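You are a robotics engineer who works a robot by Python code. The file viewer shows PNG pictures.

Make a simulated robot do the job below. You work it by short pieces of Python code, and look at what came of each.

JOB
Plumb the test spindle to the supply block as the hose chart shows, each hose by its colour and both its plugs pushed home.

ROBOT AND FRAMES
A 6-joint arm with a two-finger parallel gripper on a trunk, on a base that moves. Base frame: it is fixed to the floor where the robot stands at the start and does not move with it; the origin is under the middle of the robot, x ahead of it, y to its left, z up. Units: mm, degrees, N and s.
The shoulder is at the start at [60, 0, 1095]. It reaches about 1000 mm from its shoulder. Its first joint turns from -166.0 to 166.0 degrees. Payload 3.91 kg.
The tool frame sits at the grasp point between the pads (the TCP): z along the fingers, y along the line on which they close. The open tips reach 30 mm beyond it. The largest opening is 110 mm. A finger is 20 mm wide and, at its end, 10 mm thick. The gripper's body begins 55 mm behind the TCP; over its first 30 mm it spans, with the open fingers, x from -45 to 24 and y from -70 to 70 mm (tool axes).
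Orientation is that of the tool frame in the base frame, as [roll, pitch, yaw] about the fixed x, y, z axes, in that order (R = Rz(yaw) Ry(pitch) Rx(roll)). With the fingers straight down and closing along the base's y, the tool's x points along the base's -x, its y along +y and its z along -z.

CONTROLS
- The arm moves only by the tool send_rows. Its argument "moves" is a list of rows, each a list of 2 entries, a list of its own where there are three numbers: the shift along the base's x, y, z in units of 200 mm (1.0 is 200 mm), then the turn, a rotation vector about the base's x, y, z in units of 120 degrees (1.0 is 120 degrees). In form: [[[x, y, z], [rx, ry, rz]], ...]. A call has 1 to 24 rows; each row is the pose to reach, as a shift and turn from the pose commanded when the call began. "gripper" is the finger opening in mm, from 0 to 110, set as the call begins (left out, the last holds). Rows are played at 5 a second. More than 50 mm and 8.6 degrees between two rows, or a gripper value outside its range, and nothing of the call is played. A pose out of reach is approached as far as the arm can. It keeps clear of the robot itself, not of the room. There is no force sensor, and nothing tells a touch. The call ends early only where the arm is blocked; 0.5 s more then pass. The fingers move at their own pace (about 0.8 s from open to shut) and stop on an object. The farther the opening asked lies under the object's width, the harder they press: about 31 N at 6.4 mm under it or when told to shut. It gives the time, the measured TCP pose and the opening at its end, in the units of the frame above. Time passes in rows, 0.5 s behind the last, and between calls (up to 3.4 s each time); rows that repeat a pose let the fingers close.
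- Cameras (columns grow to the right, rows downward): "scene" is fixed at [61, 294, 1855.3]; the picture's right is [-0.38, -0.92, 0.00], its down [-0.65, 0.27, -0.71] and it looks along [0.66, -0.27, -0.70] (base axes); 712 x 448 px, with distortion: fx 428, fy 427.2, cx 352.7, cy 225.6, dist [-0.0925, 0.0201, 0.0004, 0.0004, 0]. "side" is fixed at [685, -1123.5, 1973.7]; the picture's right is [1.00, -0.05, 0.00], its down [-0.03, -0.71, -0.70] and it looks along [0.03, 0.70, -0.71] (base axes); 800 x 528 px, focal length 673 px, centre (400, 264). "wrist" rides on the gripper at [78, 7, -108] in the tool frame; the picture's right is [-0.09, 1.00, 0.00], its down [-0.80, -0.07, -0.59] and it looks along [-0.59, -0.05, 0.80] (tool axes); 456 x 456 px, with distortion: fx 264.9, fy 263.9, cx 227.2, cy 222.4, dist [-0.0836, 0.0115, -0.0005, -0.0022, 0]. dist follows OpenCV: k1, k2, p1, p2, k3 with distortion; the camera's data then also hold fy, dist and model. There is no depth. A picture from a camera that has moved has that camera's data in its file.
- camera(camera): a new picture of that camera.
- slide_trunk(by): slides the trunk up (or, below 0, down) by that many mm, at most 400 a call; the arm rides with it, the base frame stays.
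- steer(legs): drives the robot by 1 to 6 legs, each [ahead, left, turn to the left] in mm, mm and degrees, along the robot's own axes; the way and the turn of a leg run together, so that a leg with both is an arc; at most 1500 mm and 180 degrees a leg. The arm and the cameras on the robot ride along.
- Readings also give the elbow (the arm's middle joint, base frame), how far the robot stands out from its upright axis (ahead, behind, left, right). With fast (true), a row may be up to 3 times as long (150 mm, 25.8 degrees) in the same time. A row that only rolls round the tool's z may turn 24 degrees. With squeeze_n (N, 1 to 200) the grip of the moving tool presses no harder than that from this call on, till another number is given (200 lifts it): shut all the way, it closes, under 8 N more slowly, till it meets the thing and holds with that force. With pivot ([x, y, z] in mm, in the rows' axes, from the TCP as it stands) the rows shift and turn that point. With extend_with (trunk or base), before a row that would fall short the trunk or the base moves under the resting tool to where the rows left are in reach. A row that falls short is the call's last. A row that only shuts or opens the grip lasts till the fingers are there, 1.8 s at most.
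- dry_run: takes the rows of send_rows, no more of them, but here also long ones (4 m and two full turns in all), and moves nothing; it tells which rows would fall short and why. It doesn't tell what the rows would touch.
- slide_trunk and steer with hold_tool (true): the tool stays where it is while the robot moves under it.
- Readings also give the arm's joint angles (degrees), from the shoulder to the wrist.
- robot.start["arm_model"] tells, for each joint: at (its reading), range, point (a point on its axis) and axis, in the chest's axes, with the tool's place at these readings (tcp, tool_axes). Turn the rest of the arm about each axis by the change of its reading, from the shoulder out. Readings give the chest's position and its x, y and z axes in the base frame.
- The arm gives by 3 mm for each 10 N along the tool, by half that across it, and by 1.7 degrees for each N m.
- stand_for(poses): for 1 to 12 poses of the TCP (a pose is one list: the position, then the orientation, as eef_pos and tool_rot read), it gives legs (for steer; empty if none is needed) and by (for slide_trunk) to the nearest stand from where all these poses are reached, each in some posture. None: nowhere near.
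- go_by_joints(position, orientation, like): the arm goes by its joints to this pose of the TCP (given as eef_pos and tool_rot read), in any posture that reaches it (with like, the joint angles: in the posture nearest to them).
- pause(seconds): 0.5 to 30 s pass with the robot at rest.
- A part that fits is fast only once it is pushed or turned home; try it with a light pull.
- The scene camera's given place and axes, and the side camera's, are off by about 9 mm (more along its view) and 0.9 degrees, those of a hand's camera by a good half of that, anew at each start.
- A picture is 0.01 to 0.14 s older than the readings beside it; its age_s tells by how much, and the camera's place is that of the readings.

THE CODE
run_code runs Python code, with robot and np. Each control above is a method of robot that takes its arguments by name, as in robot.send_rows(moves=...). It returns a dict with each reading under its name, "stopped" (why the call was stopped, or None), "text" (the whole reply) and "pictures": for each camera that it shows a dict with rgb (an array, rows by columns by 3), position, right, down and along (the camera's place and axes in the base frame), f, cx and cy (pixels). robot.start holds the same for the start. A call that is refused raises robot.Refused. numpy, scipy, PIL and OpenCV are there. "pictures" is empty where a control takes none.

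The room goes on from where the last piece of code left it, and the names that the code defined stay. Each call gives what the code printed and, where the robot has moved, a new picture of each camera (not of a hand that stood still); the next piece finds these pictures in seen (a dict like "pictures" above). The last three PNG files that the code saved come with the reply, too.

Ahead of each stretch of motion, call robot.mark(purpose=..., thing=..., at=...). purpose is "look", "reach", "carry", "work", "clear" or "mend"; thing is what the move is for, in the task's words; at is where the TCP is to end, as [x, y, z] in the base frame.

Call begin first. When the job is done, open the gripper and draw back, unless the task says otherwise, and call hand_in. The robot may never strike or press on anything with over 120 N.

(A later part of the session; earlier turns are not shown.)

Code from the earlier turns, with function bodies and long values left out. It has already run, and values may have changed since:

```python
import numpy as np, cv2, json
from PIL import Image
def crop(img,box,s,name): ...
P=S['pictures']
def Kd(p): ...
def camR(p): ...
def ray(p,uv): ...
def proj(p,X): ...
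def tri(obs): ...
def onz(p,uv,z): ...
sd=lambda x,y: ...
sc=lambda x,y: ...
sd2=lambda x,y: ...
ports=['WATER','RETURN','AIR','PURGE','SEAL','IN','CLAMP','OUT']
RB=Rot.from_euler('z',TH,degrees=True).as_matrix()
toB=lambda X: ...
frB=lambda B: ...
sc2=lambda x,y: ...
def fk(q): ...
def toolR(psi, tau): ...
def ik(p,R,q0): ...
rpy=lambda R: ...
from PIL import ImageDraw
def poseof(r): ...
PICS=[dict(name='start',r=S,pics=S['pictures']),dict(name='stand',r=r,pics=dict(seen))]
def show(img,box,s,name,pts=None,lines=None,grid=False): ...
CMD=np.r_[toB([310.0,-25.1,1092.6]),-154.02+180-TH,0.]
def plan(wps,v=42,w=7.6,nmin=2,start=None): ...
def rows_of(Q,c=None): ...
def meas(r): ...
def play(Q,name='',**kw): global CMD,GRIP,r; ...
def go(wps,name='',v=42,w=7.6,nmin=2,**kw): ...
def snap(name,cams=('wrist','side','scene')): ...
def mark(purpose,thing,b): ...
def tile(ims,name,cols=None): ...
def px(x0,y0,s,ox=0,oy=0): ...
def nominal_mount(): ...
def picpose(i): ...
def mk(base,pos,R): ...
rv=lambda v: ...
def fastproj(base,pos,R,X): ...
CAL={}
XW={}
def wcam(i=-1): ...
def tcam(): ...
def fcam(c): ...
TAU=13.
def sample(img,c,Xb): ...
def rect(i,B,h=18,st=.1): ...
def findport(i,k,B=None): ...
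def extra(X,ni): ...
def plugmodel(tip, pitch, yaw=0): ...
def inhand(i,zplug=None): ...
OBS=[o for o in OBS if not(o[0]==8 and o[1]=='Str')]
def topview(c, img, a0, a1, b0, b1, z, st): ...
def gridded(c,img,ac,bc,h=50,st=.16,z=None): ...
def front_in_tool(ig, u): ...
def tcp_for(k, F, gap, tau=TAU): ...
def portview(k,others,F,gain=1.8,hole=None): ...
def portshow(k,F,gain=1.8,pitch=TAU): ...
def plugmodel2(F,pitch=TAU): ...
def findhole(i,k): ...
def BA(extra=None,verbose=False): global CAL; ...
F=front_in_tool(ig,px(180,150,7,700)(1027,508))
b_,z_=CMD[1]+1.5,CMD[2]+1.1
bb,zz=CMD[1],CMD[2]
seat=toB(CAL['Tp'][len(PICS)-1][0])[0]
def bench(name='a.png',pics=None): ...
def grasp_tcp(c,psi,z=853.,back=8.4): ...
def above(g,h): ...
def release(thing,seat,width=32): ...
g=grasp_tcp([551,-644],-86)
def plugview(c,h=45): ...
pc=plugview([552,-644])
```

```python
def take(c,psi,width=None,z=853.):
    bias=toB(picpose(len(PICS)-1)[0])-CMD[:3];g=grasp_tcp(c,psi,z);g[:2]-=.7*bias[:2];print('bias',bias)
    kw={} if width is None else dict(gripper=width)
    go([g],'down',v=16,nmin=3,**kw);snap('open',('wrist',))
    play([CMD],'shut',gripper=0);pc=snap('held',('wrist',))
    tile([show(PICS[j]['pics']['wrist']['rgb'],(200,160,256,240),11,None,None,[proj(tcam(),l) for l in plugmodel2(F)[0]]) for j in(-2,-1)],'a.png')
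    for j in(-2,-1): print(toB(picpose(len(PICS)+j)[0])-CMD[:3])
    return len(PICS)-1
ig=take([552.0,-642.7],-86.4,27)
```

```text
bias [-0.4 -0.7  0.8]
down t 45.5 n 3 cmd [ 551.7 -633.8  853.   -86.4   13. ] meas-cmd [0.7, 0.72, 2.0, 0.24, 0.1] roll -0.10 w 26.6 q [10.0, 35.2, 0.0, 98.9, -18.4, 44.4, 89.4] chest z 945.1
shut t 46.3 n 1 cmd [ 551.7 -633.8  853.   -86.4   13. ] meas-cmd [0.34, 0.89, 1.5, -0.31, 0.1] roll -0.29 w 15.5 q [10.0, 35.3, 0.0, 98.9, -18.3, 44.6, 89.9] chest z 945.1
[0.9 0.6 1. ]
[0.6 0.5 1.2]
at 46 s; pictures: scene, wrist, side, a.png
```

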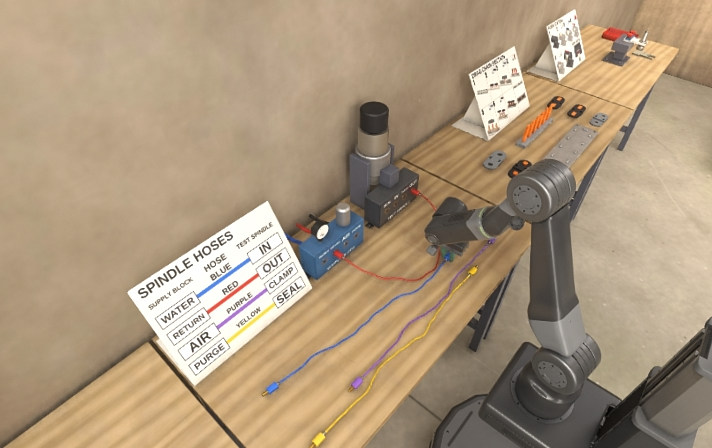

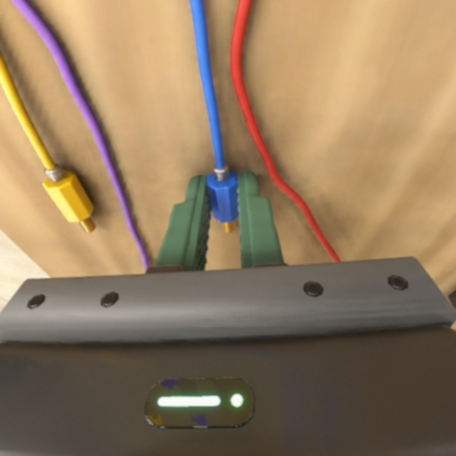

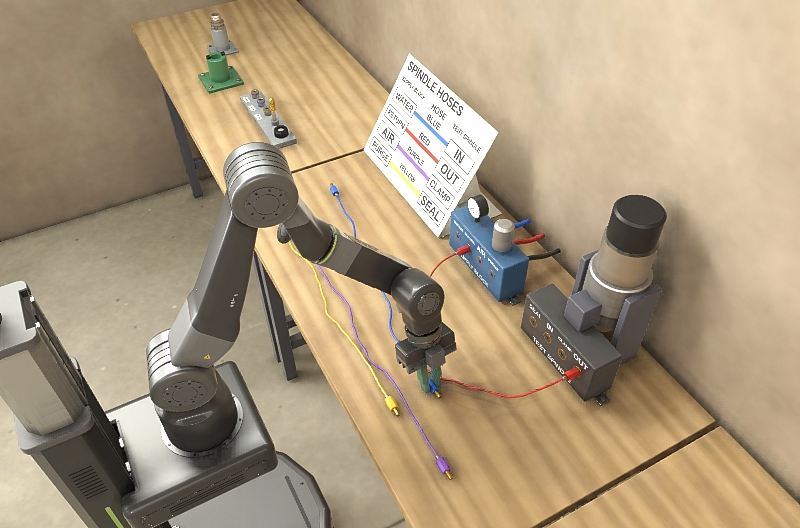

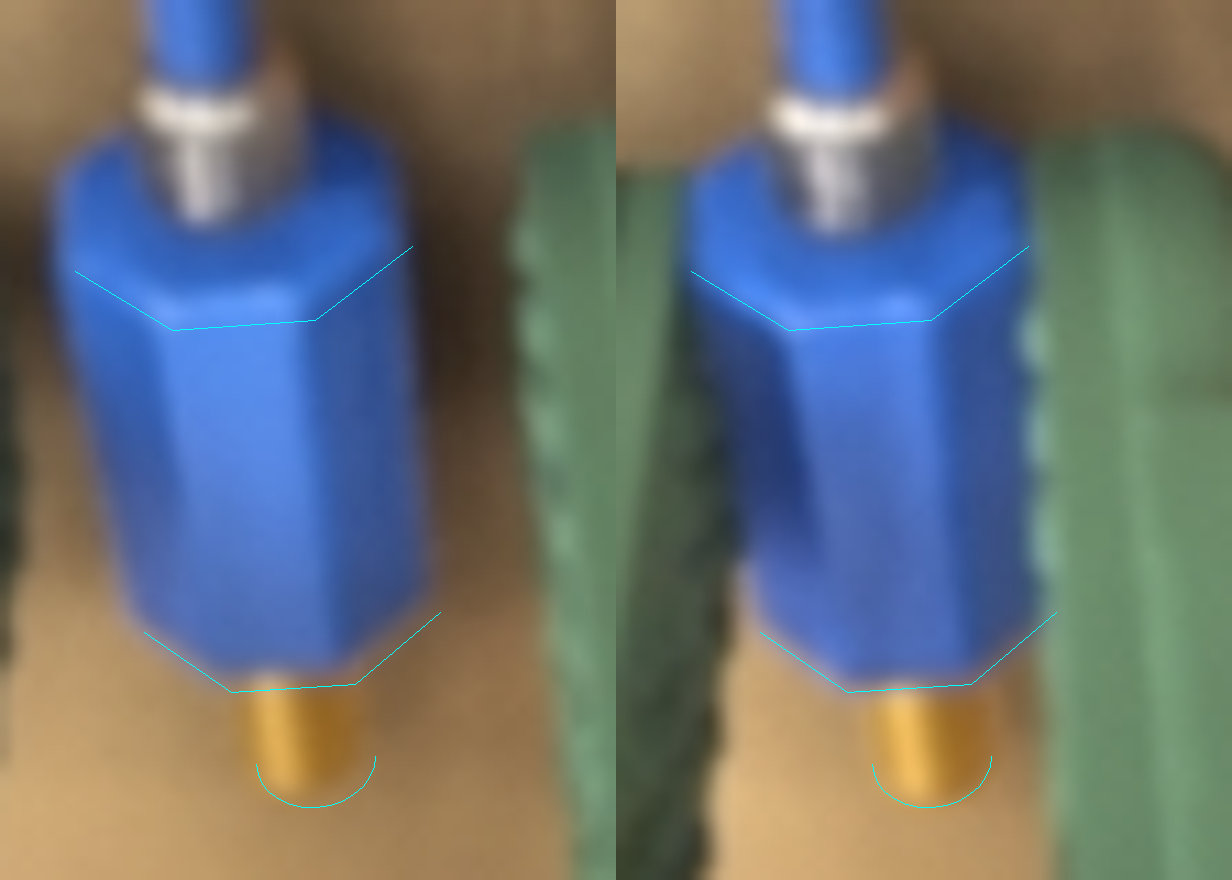

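```python
ZP=827.3
def front_in_tool(ig,u,zp=None):
    ps=[picpose(j) for j in(ig-1,ig)];p=(ps[0][0]+ps[1][0])/2;R=ps[1][1];t,Rc=CAL['C']['wrist']
    X=onz(mk(P['wrist'],p+R@t,R@Rc),u,(zp or ZP)+8)-[0,0,8];F=(X-p)@R;print('raw F',F);F[1]=-.15;return F
def shift(j0,j1,box):
    x0,y0,x1,y1=box;A,B=[cv2.GaussianBlur(PICS[j]['pics']['wrist']['rgb'].astype('float32').mean(-1),(0,0),.8) for j in(j0,j1)]
    M=np.array([[1,0,x0],[0,1,y0]],'float32');cc,M=cv2.findTransformECC(A[y0:y1,x0:x1].copy(),B,M,cv2.MOTION_TRANSLATION,(3,100,1e-6),None,1);return np.round(M[:,2]-[x0,y0],2).tolist()
print('background',shift(ig-1,ig,(35,155,105,240)),shift(ig-1,ig,(275,150,320,230)),'plug',shift(ig-1,ig,(216,205,236,236)))
print(front_in_tool(5,(227.7,221.0)),front_in_tool(18,px(180,150,7,700)(1027,508)),PICS[18]['name'])
F=front_in_tool(ig,px(200,160,11,616)(910,682))
```

```text
background [1.07, 1.56] [0.02, -2.37] plug [1.38, -0.48]
raw F [-16.3   0.7  30.9]
raw F [-15.6  -0.   28.9]
[-16.3  -0.1  30.9] [-15.6  -0.1  28.9] held redR
raw F [-17.   -0.2  31.5]
at 46 s; pictures: none, as the robot has not moved
```

```python
def tcp_for(k,F,gap,tau=TAU):
    R=RB.T@toolR(0,tau);return toB(XW[k])-R@F-[15.3+gap,0,0]
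def portshow(k,F,gain=1.8,pitch=TAU):
    i=len(PICS)-1;BA(extra,False);p,R=CAL['Tp'][i];print('pose-cmd',np.round(toB(p)-CMD[:3],2).tolist(),'port',toB(XW[k]))
    B=toB(XW[k]);im,gg=rect(i,B,h=15,st=.04)
    I=Image.fromarray(np.clip(im*gain,0,255).astype('uint8'));d=ImageDraw.Draw(I)
    for rr in(4,11.1): d.ellipse([(15-rr)/.04,(15-rr)/.04,(15+rr)/.04,(15+rr)/.04],outline=(0,255,0))
    L,d,up=plugmodel2(F,pitch);pt=(XW[k]-p)@R;tp=F+15.3*d
    e=B-toB(p+R@tp)
    print('port in tool',pt,'gap %.1f  port left of pin %.2f  port above pin %.2f'%tuple(e))
    J=show(np.clip(PICS[i]['pics']['wrist']['rgb']*1.3,0,255).astype('uint8'),(185,165,270,258),8,None,proj(wcam(i),[frB(B-[0,e[1],e[2]])]),[proj(tcam(),l) for l in L])
    tile([I,J],'a.png');return e
t=tcp_for('IN',F,11);print(t)
mark('carry','blue hose plug to IN on the test spindle',t)
go([[555,-634,900,-84,TAU],[600,-640,1000,-55,TAU],[680,-668,975,-15,TAU],[718,t[1]-.3,912,0,TAU],[734,t[1]+.4,t[2],0,TAU],[t[0],t[1]+.5,t[2],0,TAU]],'pre IN',v=34)
pc=snap('pre IN',('wrist',));i=len(PICS)-1
for o in('CLAMP','SEAL'): OBS.append((i,o,tuple(findport(i,o)[0]),.3))
OBS.append((i,'IN',tuple(findhole(i,'IN')),.3))
e=portshow('IN',F)
```

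```text
[ 750.8 -683.4  906. ]
pre IN t 50.0 n 16 cmd [ 750.8 -682.9  906.     0.    13. ] meas-cmd [-1.25, -0.25, 1.69, -0.22, 0.2] roll 0.10 w 15.5 q [16.1, 49.3, 0.0, 57.4, 4.2, 60.7, -17.3] chest z 945.0
CLAMP ring [1.34, 0.46, 9.73] hole [4.67, -0.08]
SEAL ring [-0.65, 0.24, 11.08] hole [-0.5, 0.07]
IN hole [-0.5, 0.1]
rms 0.59 wrist [2.25, 0.2, 5.29, -0.05, -0.08, -0.17] plug z 828.1
pose-cmd [-0.29, -0.61, 0.99] port [ 800.5 -683.5  879.3]
port in tool [-42.5   0.1  38.3] gap 11.1  port left of pin 0.17  port above pin -0.93
at 50 s; pictures: scene, wrist, side, a.png
```

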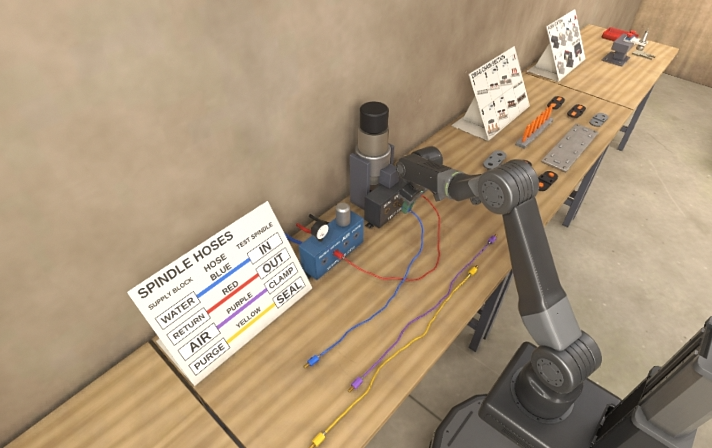

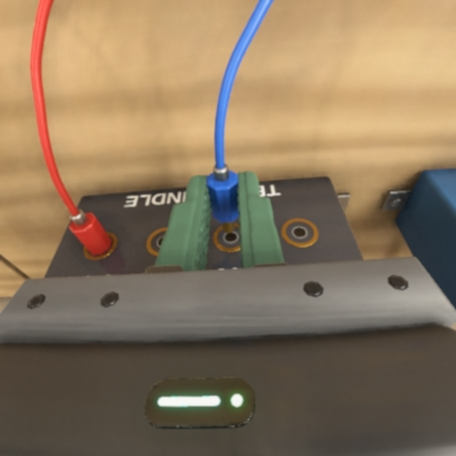

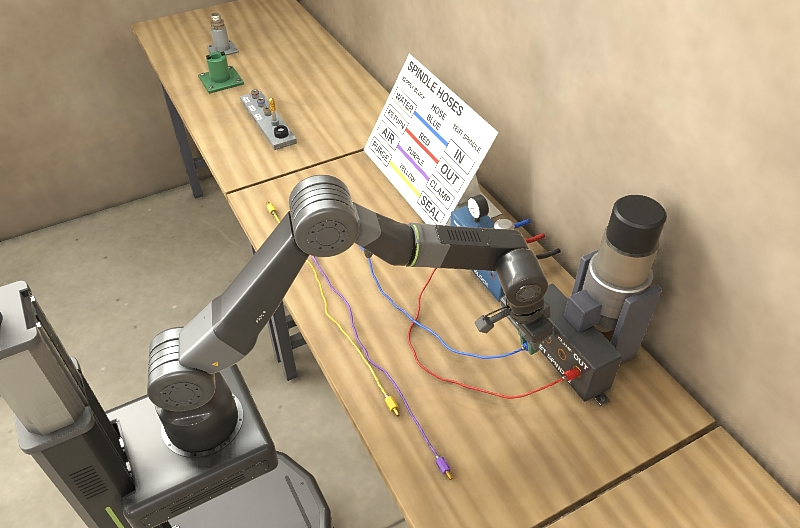

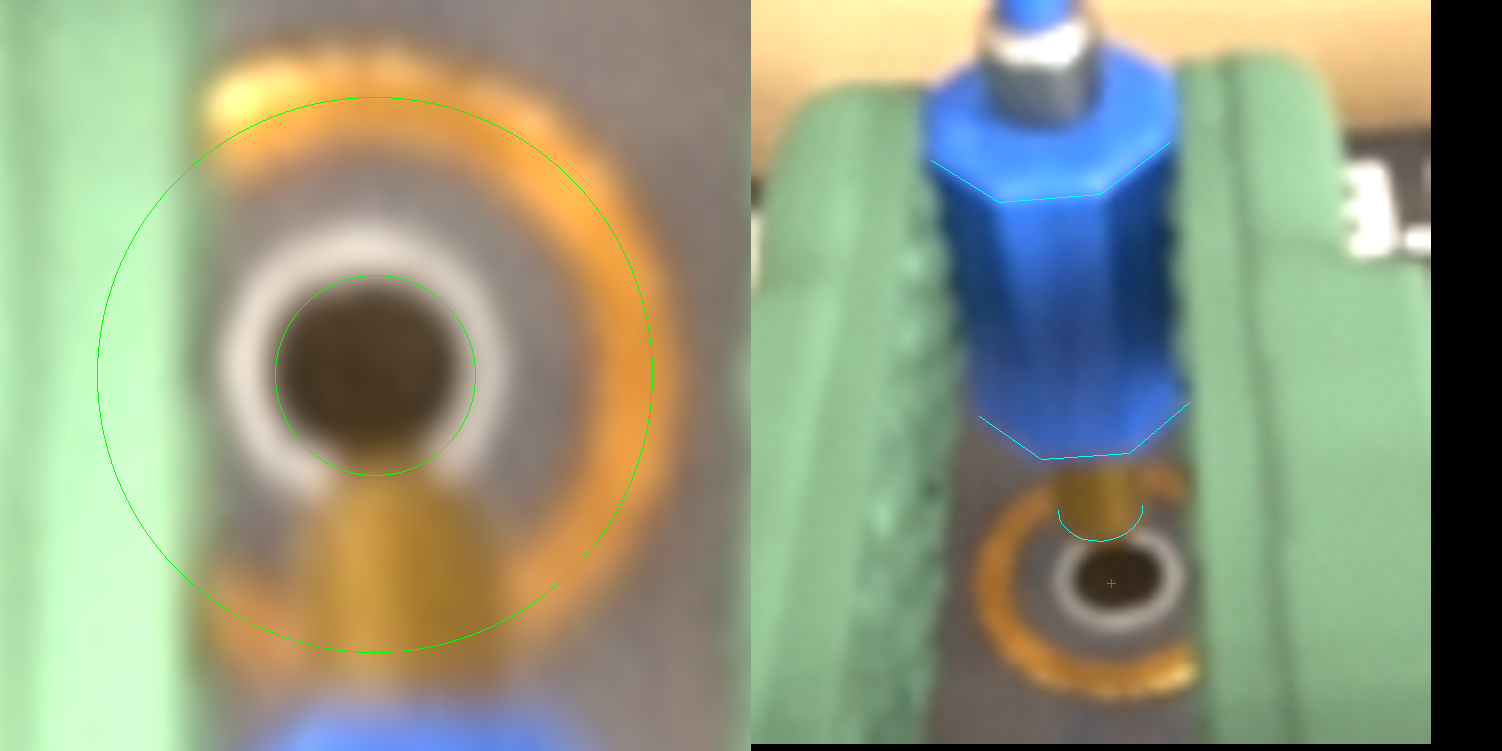

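```python
OBS=[o for o in OBS if not(o[0]==i and o[1]=='CLAMP')]
OBS=[(o[0],o[1],o[2],.18) if (o[1] in ports and not isinstance(o[0],str) and o[3]==.3) else o for o in OBS]
_findport=findport
def addports(i,rings=(),holes=()):
    for k in rings:
        B=toB(XW[k]);uv,I=_findport(i,k);uh=findhole(i,k)
        if np.linalg.norm(uv-uh)<.7: OBS.append((i,k,tuple((uv+uh)/2),.18))
        else: print('  dropped',k)
    for k in holes: OBS.append((i,k,tuple(findhole(i,k)),.18))
e=portshow('IN',F)
for j,k in((12,'RETURN'),(13,'RETURN'),(11,'RETURN'),(22,'OUT'),(23,'OUT'),(24,'OUT')): p,R=CAL['Tp'][j];print(PICS[j]['name'],(XW[k]-p)@R)
print(front_in_tool(5,(227.7,221.0)),front_in_tool(18,px(180,150,7,700)(1027,508)),front_in_tool(ig,px(200,160,11,616)(910,682)))
```

```text
rms 0.55 wrist [2.49, 0.11, 5.0, -0.09, -0.16, -0.19] plug z 828.3
pose-cmd [-1.06, -0.79, 1.4] port [ 800.7 -683.4  879.2]
port in tool [-43.3   0.4  39.1] gap 12.0  port left of pin 0.50  port above pin -1.53
at RETURN [-16.6   0.   31.3]
at RETURN [-16.6  -0.1  31.1]
at RETURN [-27.4   0.   33.6]
at OUT [-27.   -0.2  31.8]
at OUT [-15.7  -0.2  29.1]
at OUT [-15.2  -0.4  28.8]
raw F [-16.3   0.7  30.9]
raw F [-15.6  -0.   28.9]
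raw F [-17.   -0.1  31.5]
[-16.3  -0.1  30.9] [-15.6  -0.1  28.9] [-17.   -0.1  31.5]
at 50 s; pictures: a.png
```

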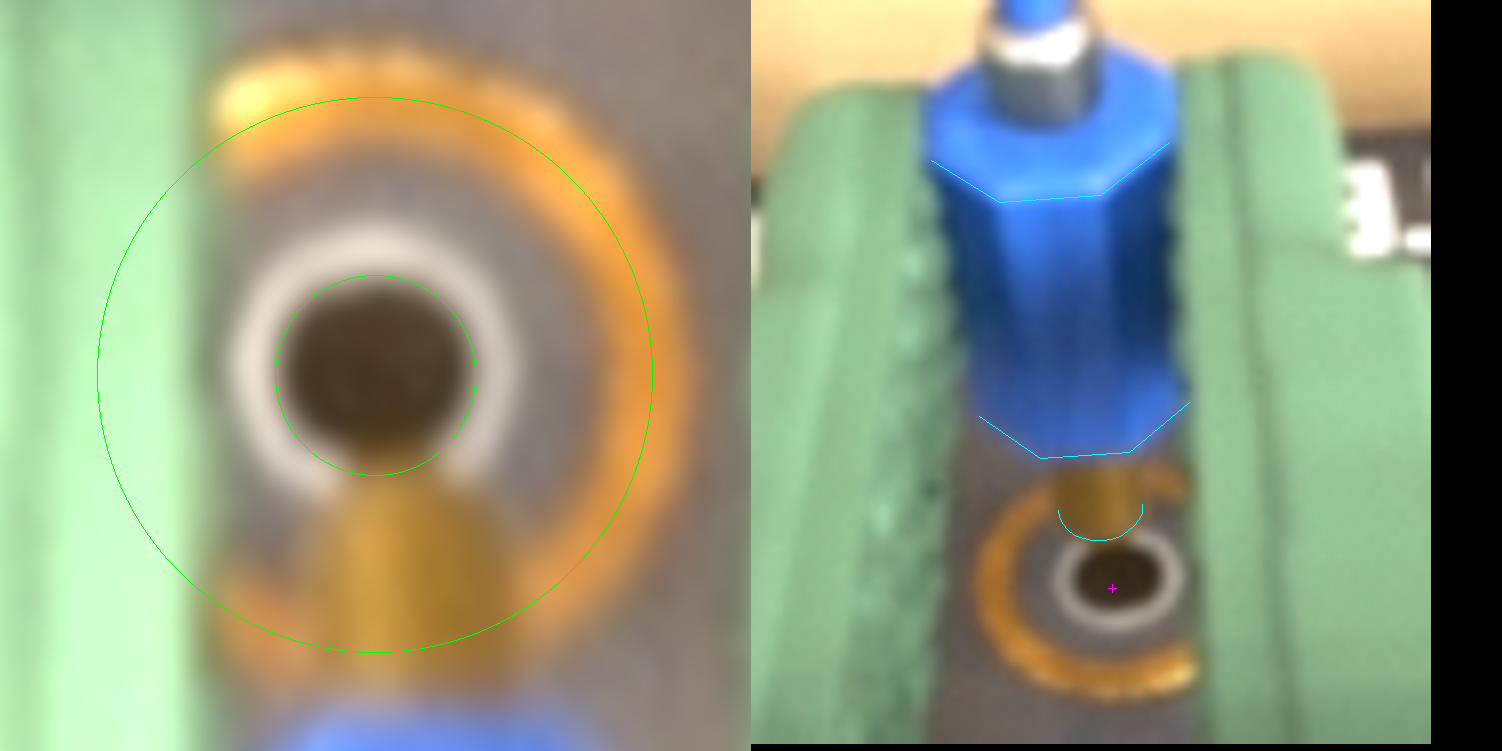

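```python
def portview(k,others,F,gain=1.8,holes=()):
    pc=snap('at '+k,('wrist',));addports(len(PICS)-1,others,holes);return portshow(k,F,gain)
def enter(k,thing,e,others,dz=0,dy=0,depth=2.6):
    a0=CMD[0]+e[0];bb,zz=CMD[1]+e[1]+dy,CMD[2]+e[2]+dz
    mark('work','push the %s home in %s'%(thing,k),[a0+15.5,bb,zz])
    play([[a,bb,zz,0,TAU] for a in(a0-max(e[0]-4.5,3),a0-2.5,a0+.3,a0+depth)],'enter '+k)
    return portview(k,others,F)
e=enter('IN','blue plug',e,['SEAL'],dz=.25)
```

```text
enter IN t 51.3 n 4 cmd [ 765.4 -682.4  904.7    0.    13. ] meas-cmd [-0.72, -1.35, 0.07, -0.32, 0.1] roll 0.10 w 15.5 q [15.6, 51.1, 0.0, 54.3, 3.9, 62.0, -16.5] chest z 945.0
SEAL ring [0.72, 0.34, 10.98] hole [0.89, 0.11]
SEAL hole [0.89, 0.11]
rms 0.55 wrist [2.49, 0.14, 5.01, -0.09, -0.17, -0.19] plug z 828.3
pose-cmd [-0.56, -0.41, -0.33] port [ 800.7 -683.5  879.1]
port in tool [-29.3  -0.6  32.7] gap -3.1  port left of pin -0.49  port above pin 1.54
at 51 s; pictures: scene, wrist, side, a.png
```

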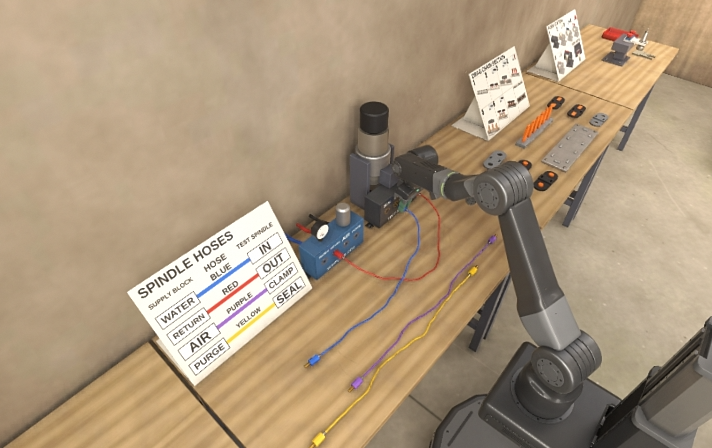

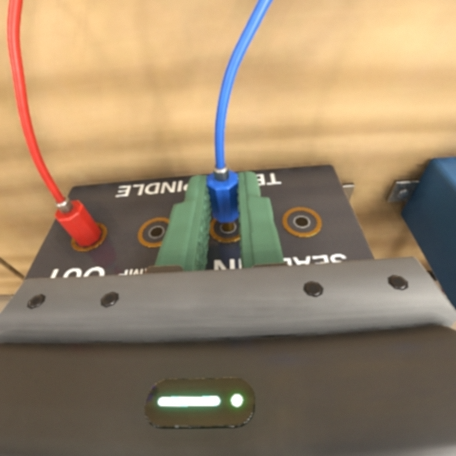

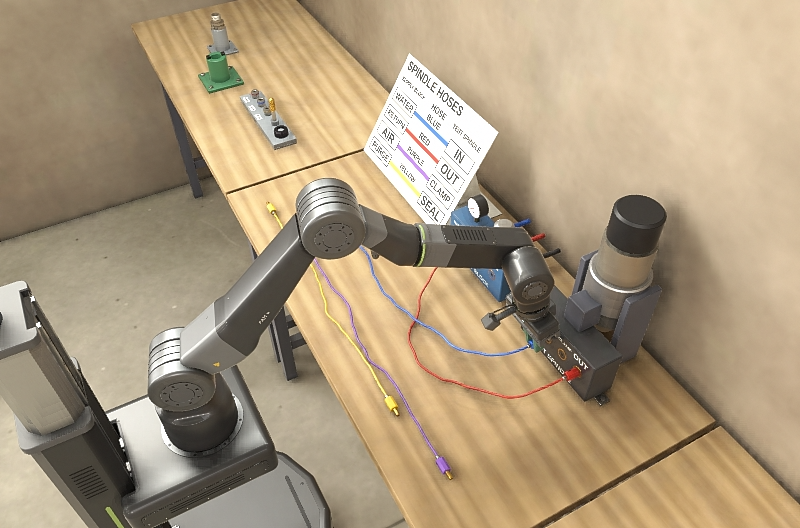

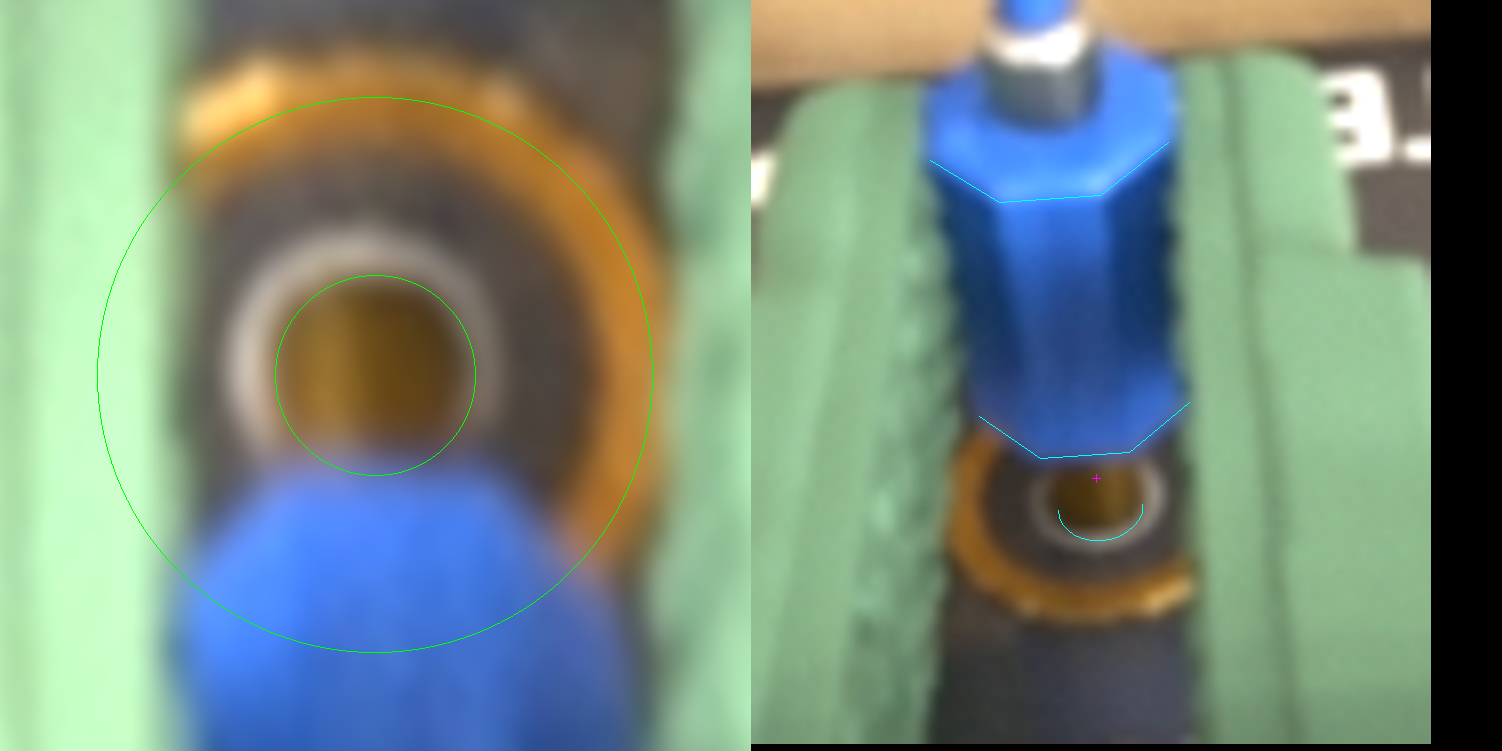

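```python
def home(k,thing,others,a_touch,dz=0.,dy=0.):
    bb,zz=CMD[1]+dy,CMD[2]+dz;s=a_touch+15.5
    play([[a,bb,zz,0,TAU+.2] for a in(CMD[0]+4,s-4.5,s,s+3.5,s+6)],'home')
    e=portview(k,others,F);Image.open('a.png').save('b.png');seat=toB(CAL['Tp'].get(len(PICS)-1,picpose(len(PICS)-1))[0])[0]
    if CMD[0]-seat<3.5 or seat<s-2: print('CHECK: seat',seat,'expected',s);return seat
    mark('work','light pull on the %s in %s'%(thing,k),[seat-3,bb,zz])
    play([[seat+1.5,bb,zz,0,TAU+.1],[seat-3,bb,zz,0,TAU]],'pull')
    e=portview(k,others,F);return seat
seat=home('IN','blue plug',['SEAL'],762.8,dz=.4);print(seat)
pc=bench('c.png')
```

```text
home t 52.6 n 5 cmd [ 784.3 -682.4  905.1    0.    13.2] meas-cmd [-5.58, -1.13, -0.83, -0.38, -0.8] roll 0.29 w 15.5 q [15.3, 53.4, 0.0, 49.9, 3.6, 64.8, -15.9] chest z 945.3
SEAL ring [-0.29, -0.69, 10.96] hole [-0.15, -0.96]
SEAL hole [-0.15, -0.96]
rms 0.54 wrist [2.45, 0.09, 5.01, -0.09, -0.17, -0.18] plug z 828.3
pose-cmd [-5.41, -0.68, -0.39] port [ 800.7 -683.5  879.2]
port in tool [-15.9  -0.5  29.7] gap -16.8  port left of pin -0.22  port above pin 1.67
pull t 53.3 n 2 cmd [ 775.9 -682.4  905.1    0.    13. ] meas-cmd [2.43, -1.04, -1.33, -0.34, 0.3] roll 0.00 w 15.5 q [15.4, 52.6, 0.0, 51.6, 3.8, 62.9, -16.1] chest z 945.3
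SEAL ring [0.06, -0.04, 10.99] hole [0.21, -0.26]
SEAL hole [0.21, -0.26]
rms 0.54 wrist [2.43, 0.07, 5.03, -0.09, -0.17, -0.17] plug z 828.3
pose-cmd [2.58, -0.59, -0.77] port [ 800.7 -683.5  879.2]
port in tool [-15.9  -0.4  29.6] gap -16.8  port left of pin -0.20  port above pin 1.44
778.888528253356
at 53 s; pictures: scene, wrist, side, b.png, a.png, c.png
```

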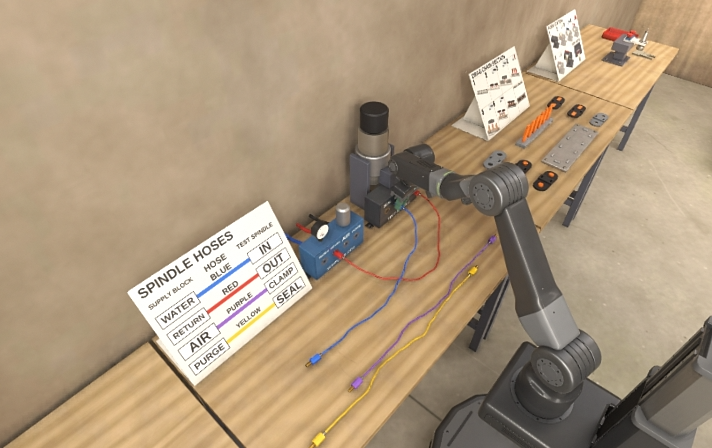

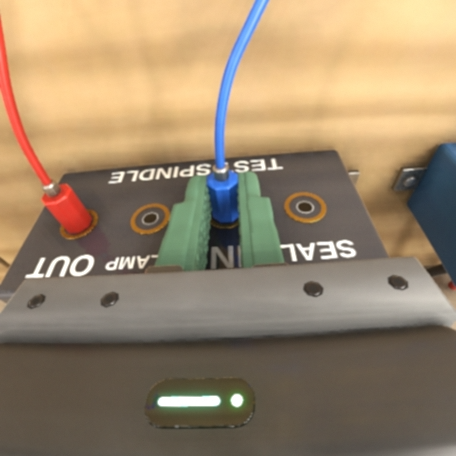

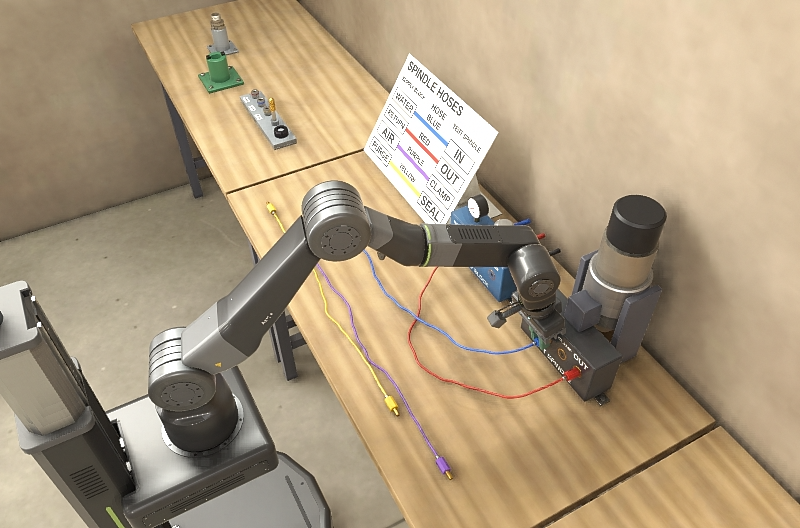

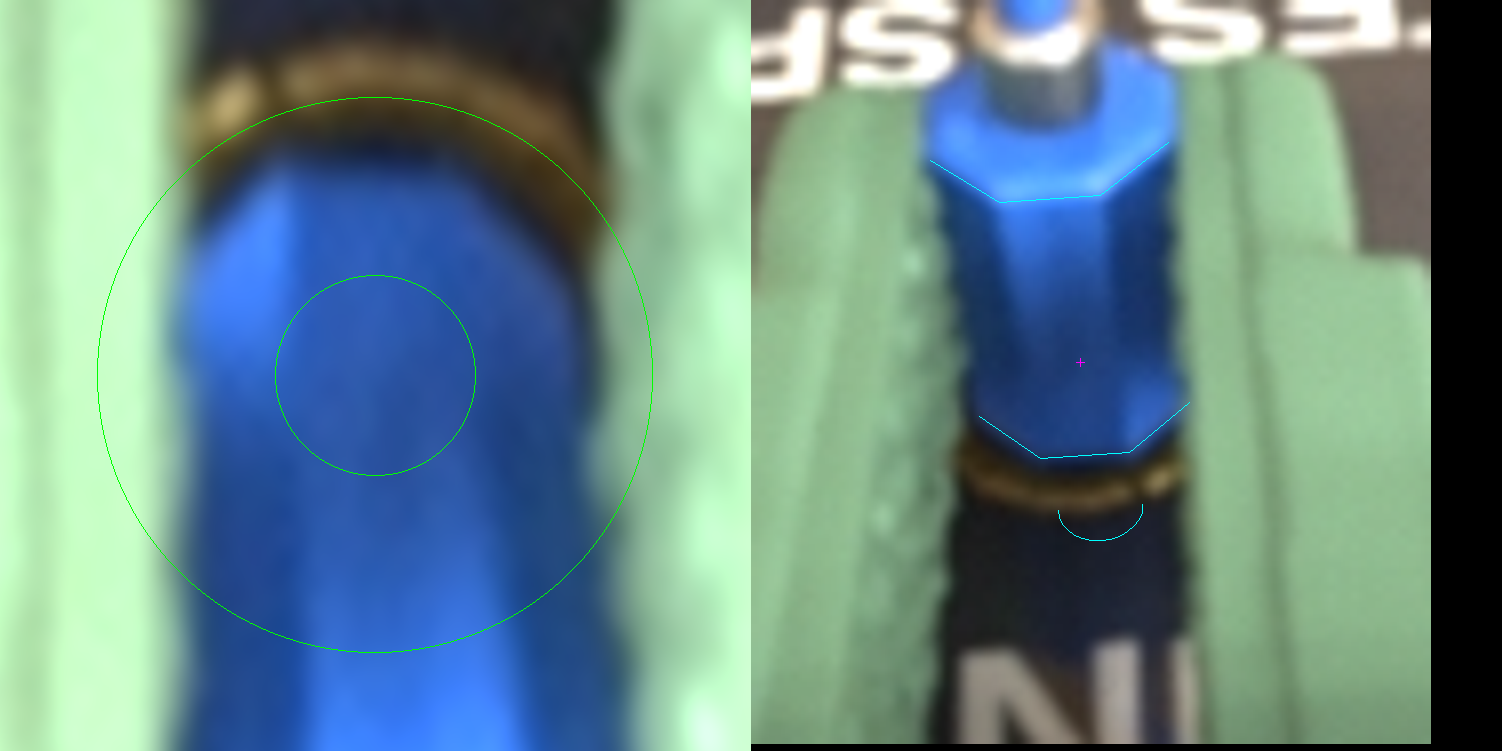

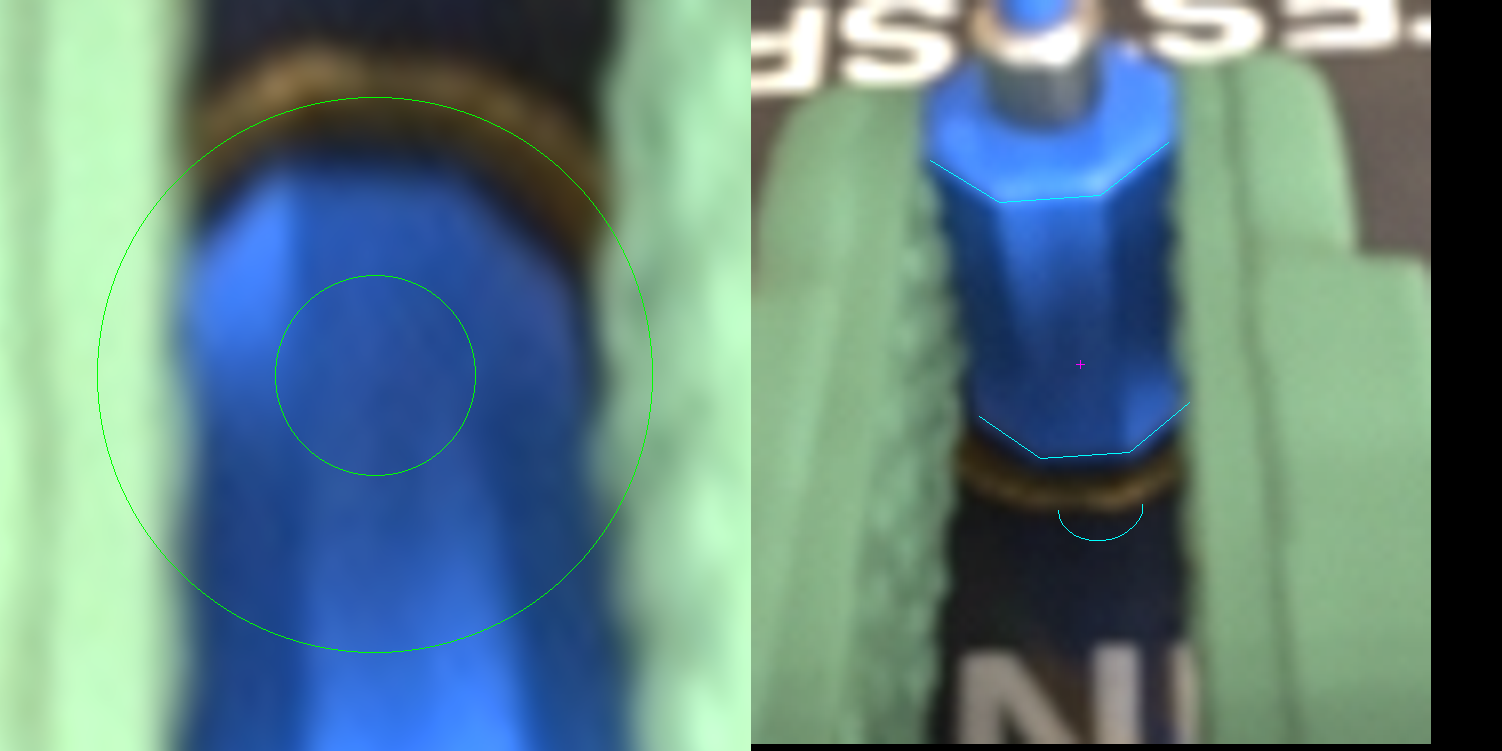

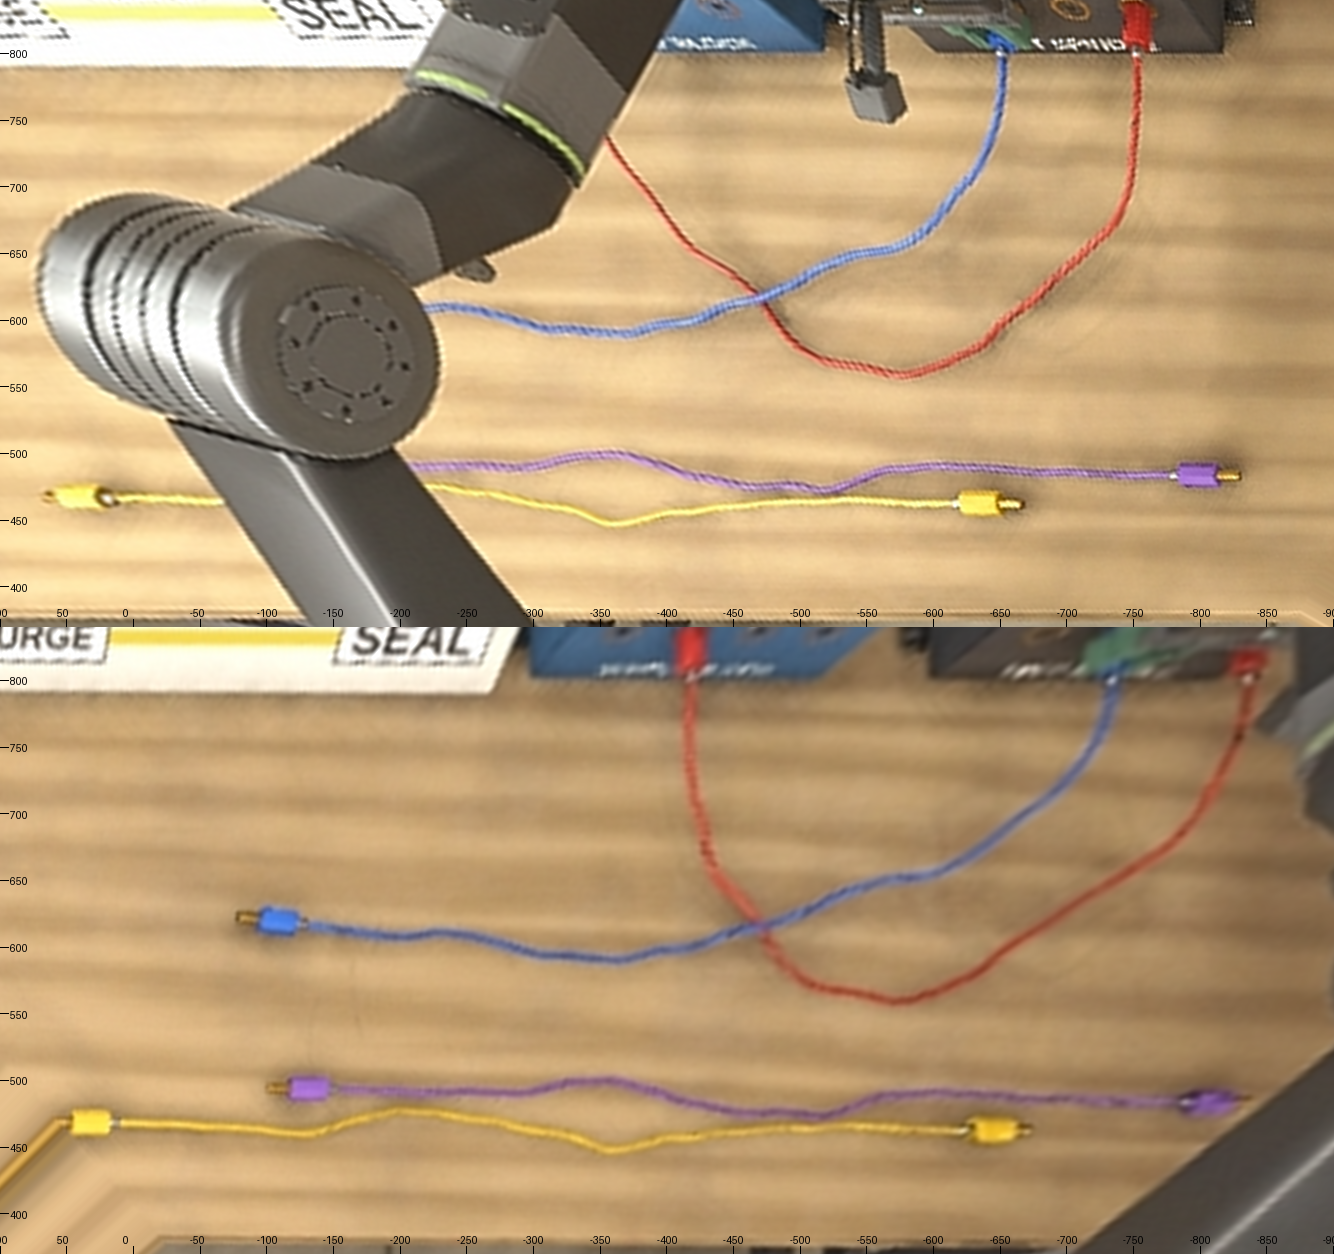

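```python
g=grasp_tcp([619.5,-109],85)
release('blue plug in IN',778.7)
mark('reach','blue hose, its plug for the supply block',g)
go([[770,-681,942,0,TAU],[700,-450,975,35,TAU],[630,-170,935,76,TAU],above(g,26)],'pre blueL')
pc=plugview([619.5,-109])
```

```text
release t 54.2 n 1 cmd [ 778.1 -682.4  905.3    0.    13. ] meas-cmd [-0.12, -2.21, -0.03, -0.32, 0.3] roll 0.10 w 32.4 q [15.5, 52.6, 0.0, 51.4, 3.9, 63.1, -16.2] chest z 945.9
pre blueL t 59.0 n 18 cmd [ 618.5 -120.5  879.    85.    13. ] meas-cmd [0.22, -1.81, -0.1, -0.14, 0.2] roll -0.00 w 32.4 q [-36.0, 44.1, 0.0, 71.1, 11.7, 56.5, -54.3] chest z 945.0
at 59 s; pictures: scene, wrist, side, a.png
```

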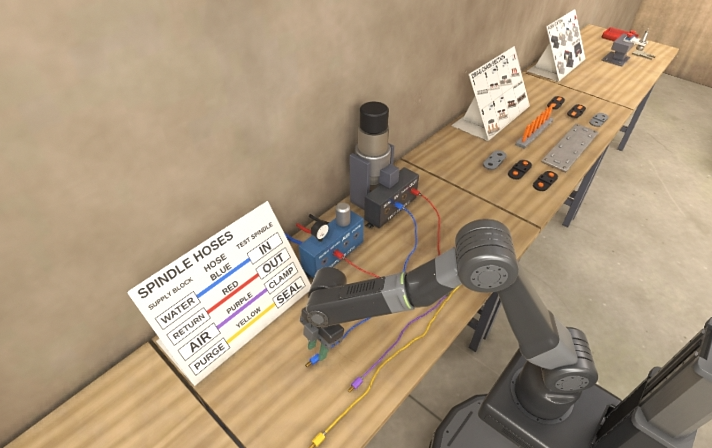

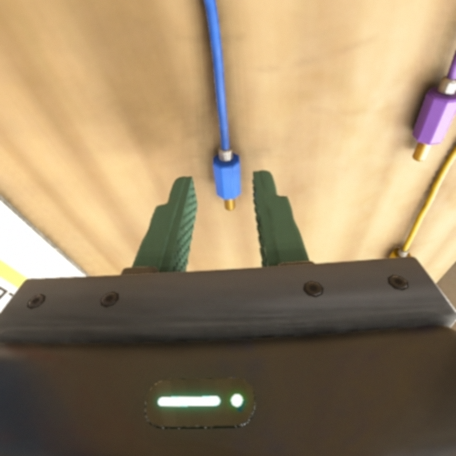

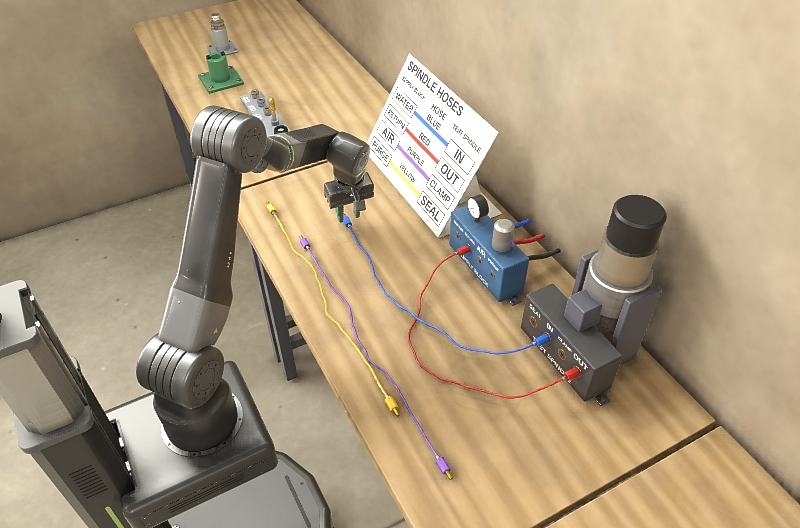

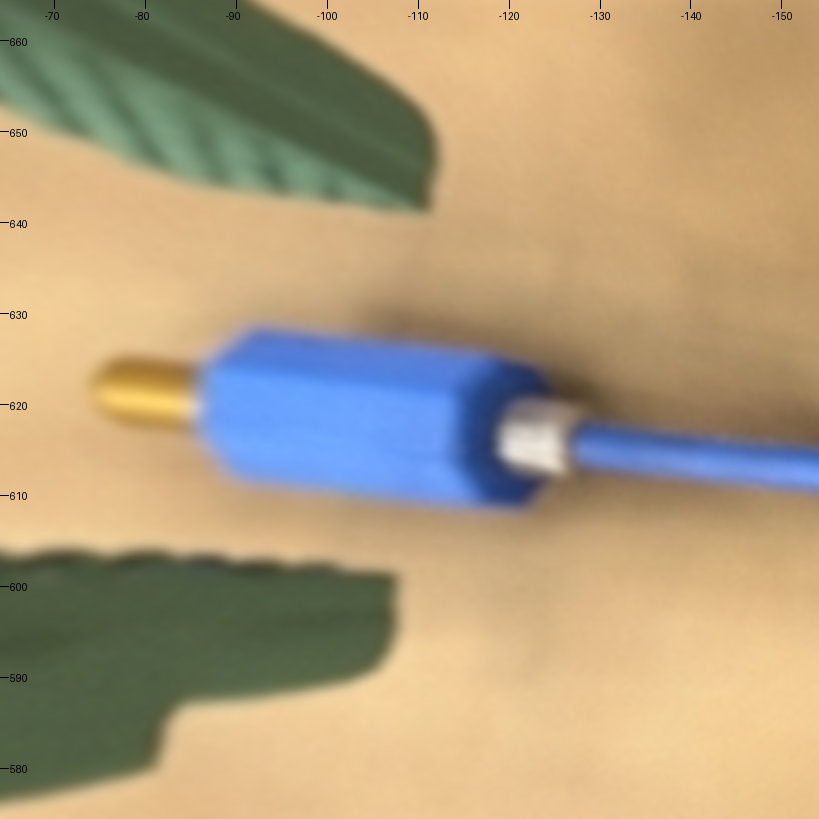

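```python
F=np.array([-15.9,-.15,29.65])
ig=take([618.3,-106.0],83.5)
```

```text
bias [-0.1 -1.7 -0. ]
down t 60.1 n 3 cmd [ 617.4 -113.2  853.    83.5   13. ] meas-cmd [0.25, -2.52, -0.7, -0.02, -0.1] roll 0.10 w 32.4 q [-36.7, 46.4, 0.0, 71.4, 11.7, 53.7, -52.7] chest z 945.1
shut t 60.9 n 1 cmd [ 617.4 -113.2  853.    83.5   13. ] meas-cmd [0.46, -2.07, -0.7, -0.02, -0.2] roll 0.10 w 15.5 q [-36.7, 46.5, 0.0, 71.3, 11.6, 53.9, -52.7] chest z 945.0
[ 0.3 -2.5 -0.2]
[ 0.5 -2.1 -0.2]
at 61 s; pictures: scene, wrist, side, a.png
```

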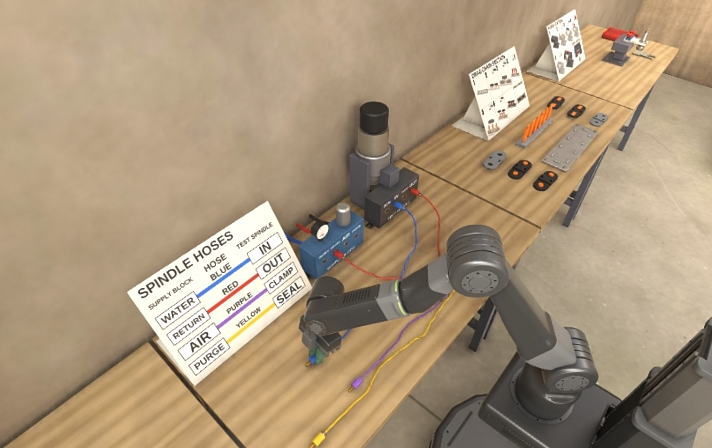

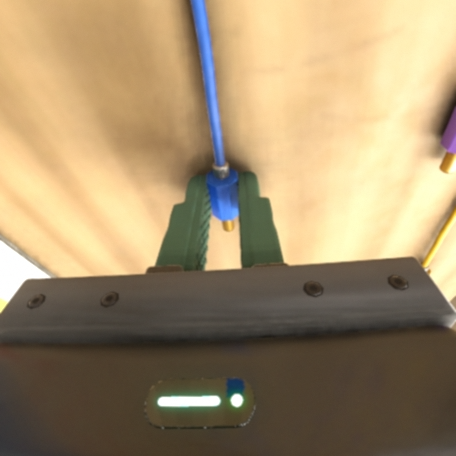

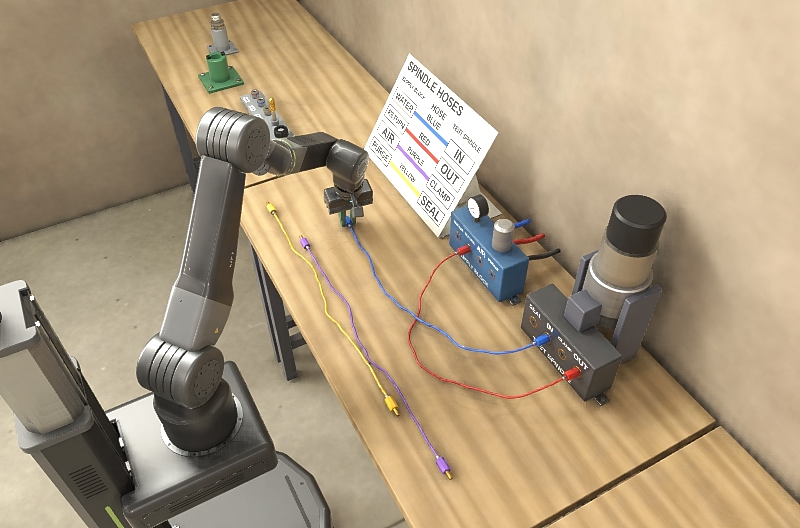

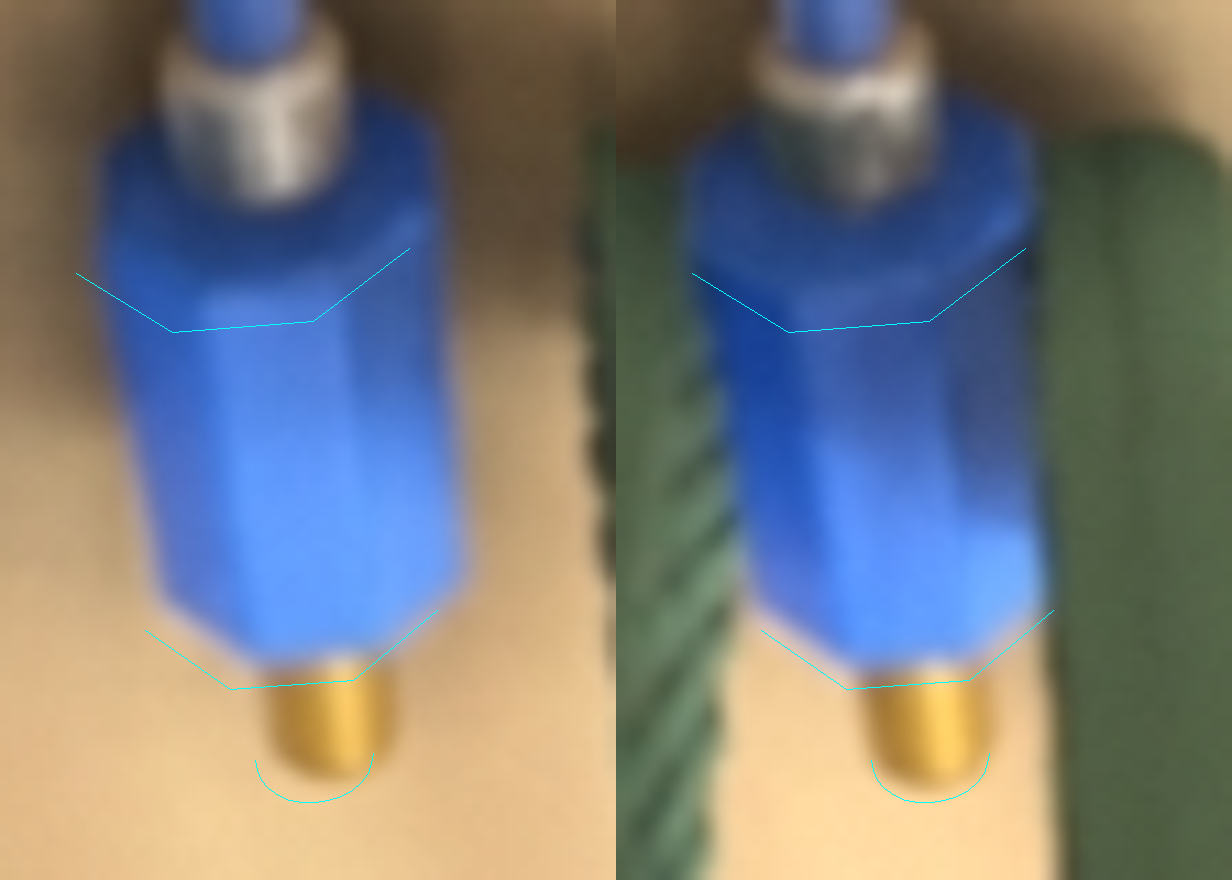

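```python
F=front_in_tool(ig,px(200,160,11,616)(910,665),827.9)
t=tcp_for('WATER',F,10);print(t)
mark('carry','blue hose plug to WATER on the supply block',t)
go([[621,-120,890,82,TAU],[660,-215,945,48,TAU],[700,-310,925,10,TAU],[722,t[1]+1.5,t[2]+1,0,TAU],[738,t[1]+.8,t[2]-.3,0,TAU],[t[0],t[1]+.8,t[2]-.3,0,TAU]],'pre WATER',v=32)
pc=snap('pre WATER',('wrist',));i=len(PICS)-1
addports(i,['AIR','PURGE'],['WATER'])
e=portshow('WATER',F)
```

```text
raw F [-13.9   0.1  28.7]
[ 757.5 -335.3  903.3]
pre WATER t 64.3 n 15 cmd [ 757.5 -334.5  903.     0.    13. ] meas-cmd [0.1, -2.2, 0.31, 0.11, 0.2] roll -0.19 w 15.5 q [-16.9, 46.4, 0.0, 65.1, -4.8, 55.9, 19.3] chest z 945.6
AIR ring [-0.27, -0.82, 11.01] hole [-0.55, -0.96]
AIR hole [-0.54, -0.96]
PURGE ring [-0.5, -0.83, 10.99] hole [-0.77, -0.98]
PURGE hole [-0.77, -0.98]
WATER hole [0.23, -0.79]
rms 0.54 wrist [2.43, -0.01, 5.07, -0.09, -0.18, -0.17] plug z 828.2
pose-cmd [-0.59, -2.03, 0.72] port [ 802.9 -335.5  878.4]
port in tool [-39.    1.1  35.1] gap 10.5  port left of pin 1.24  port above pin -0.51
at 64 s; pictures: scene, wrist, side, a.png
```

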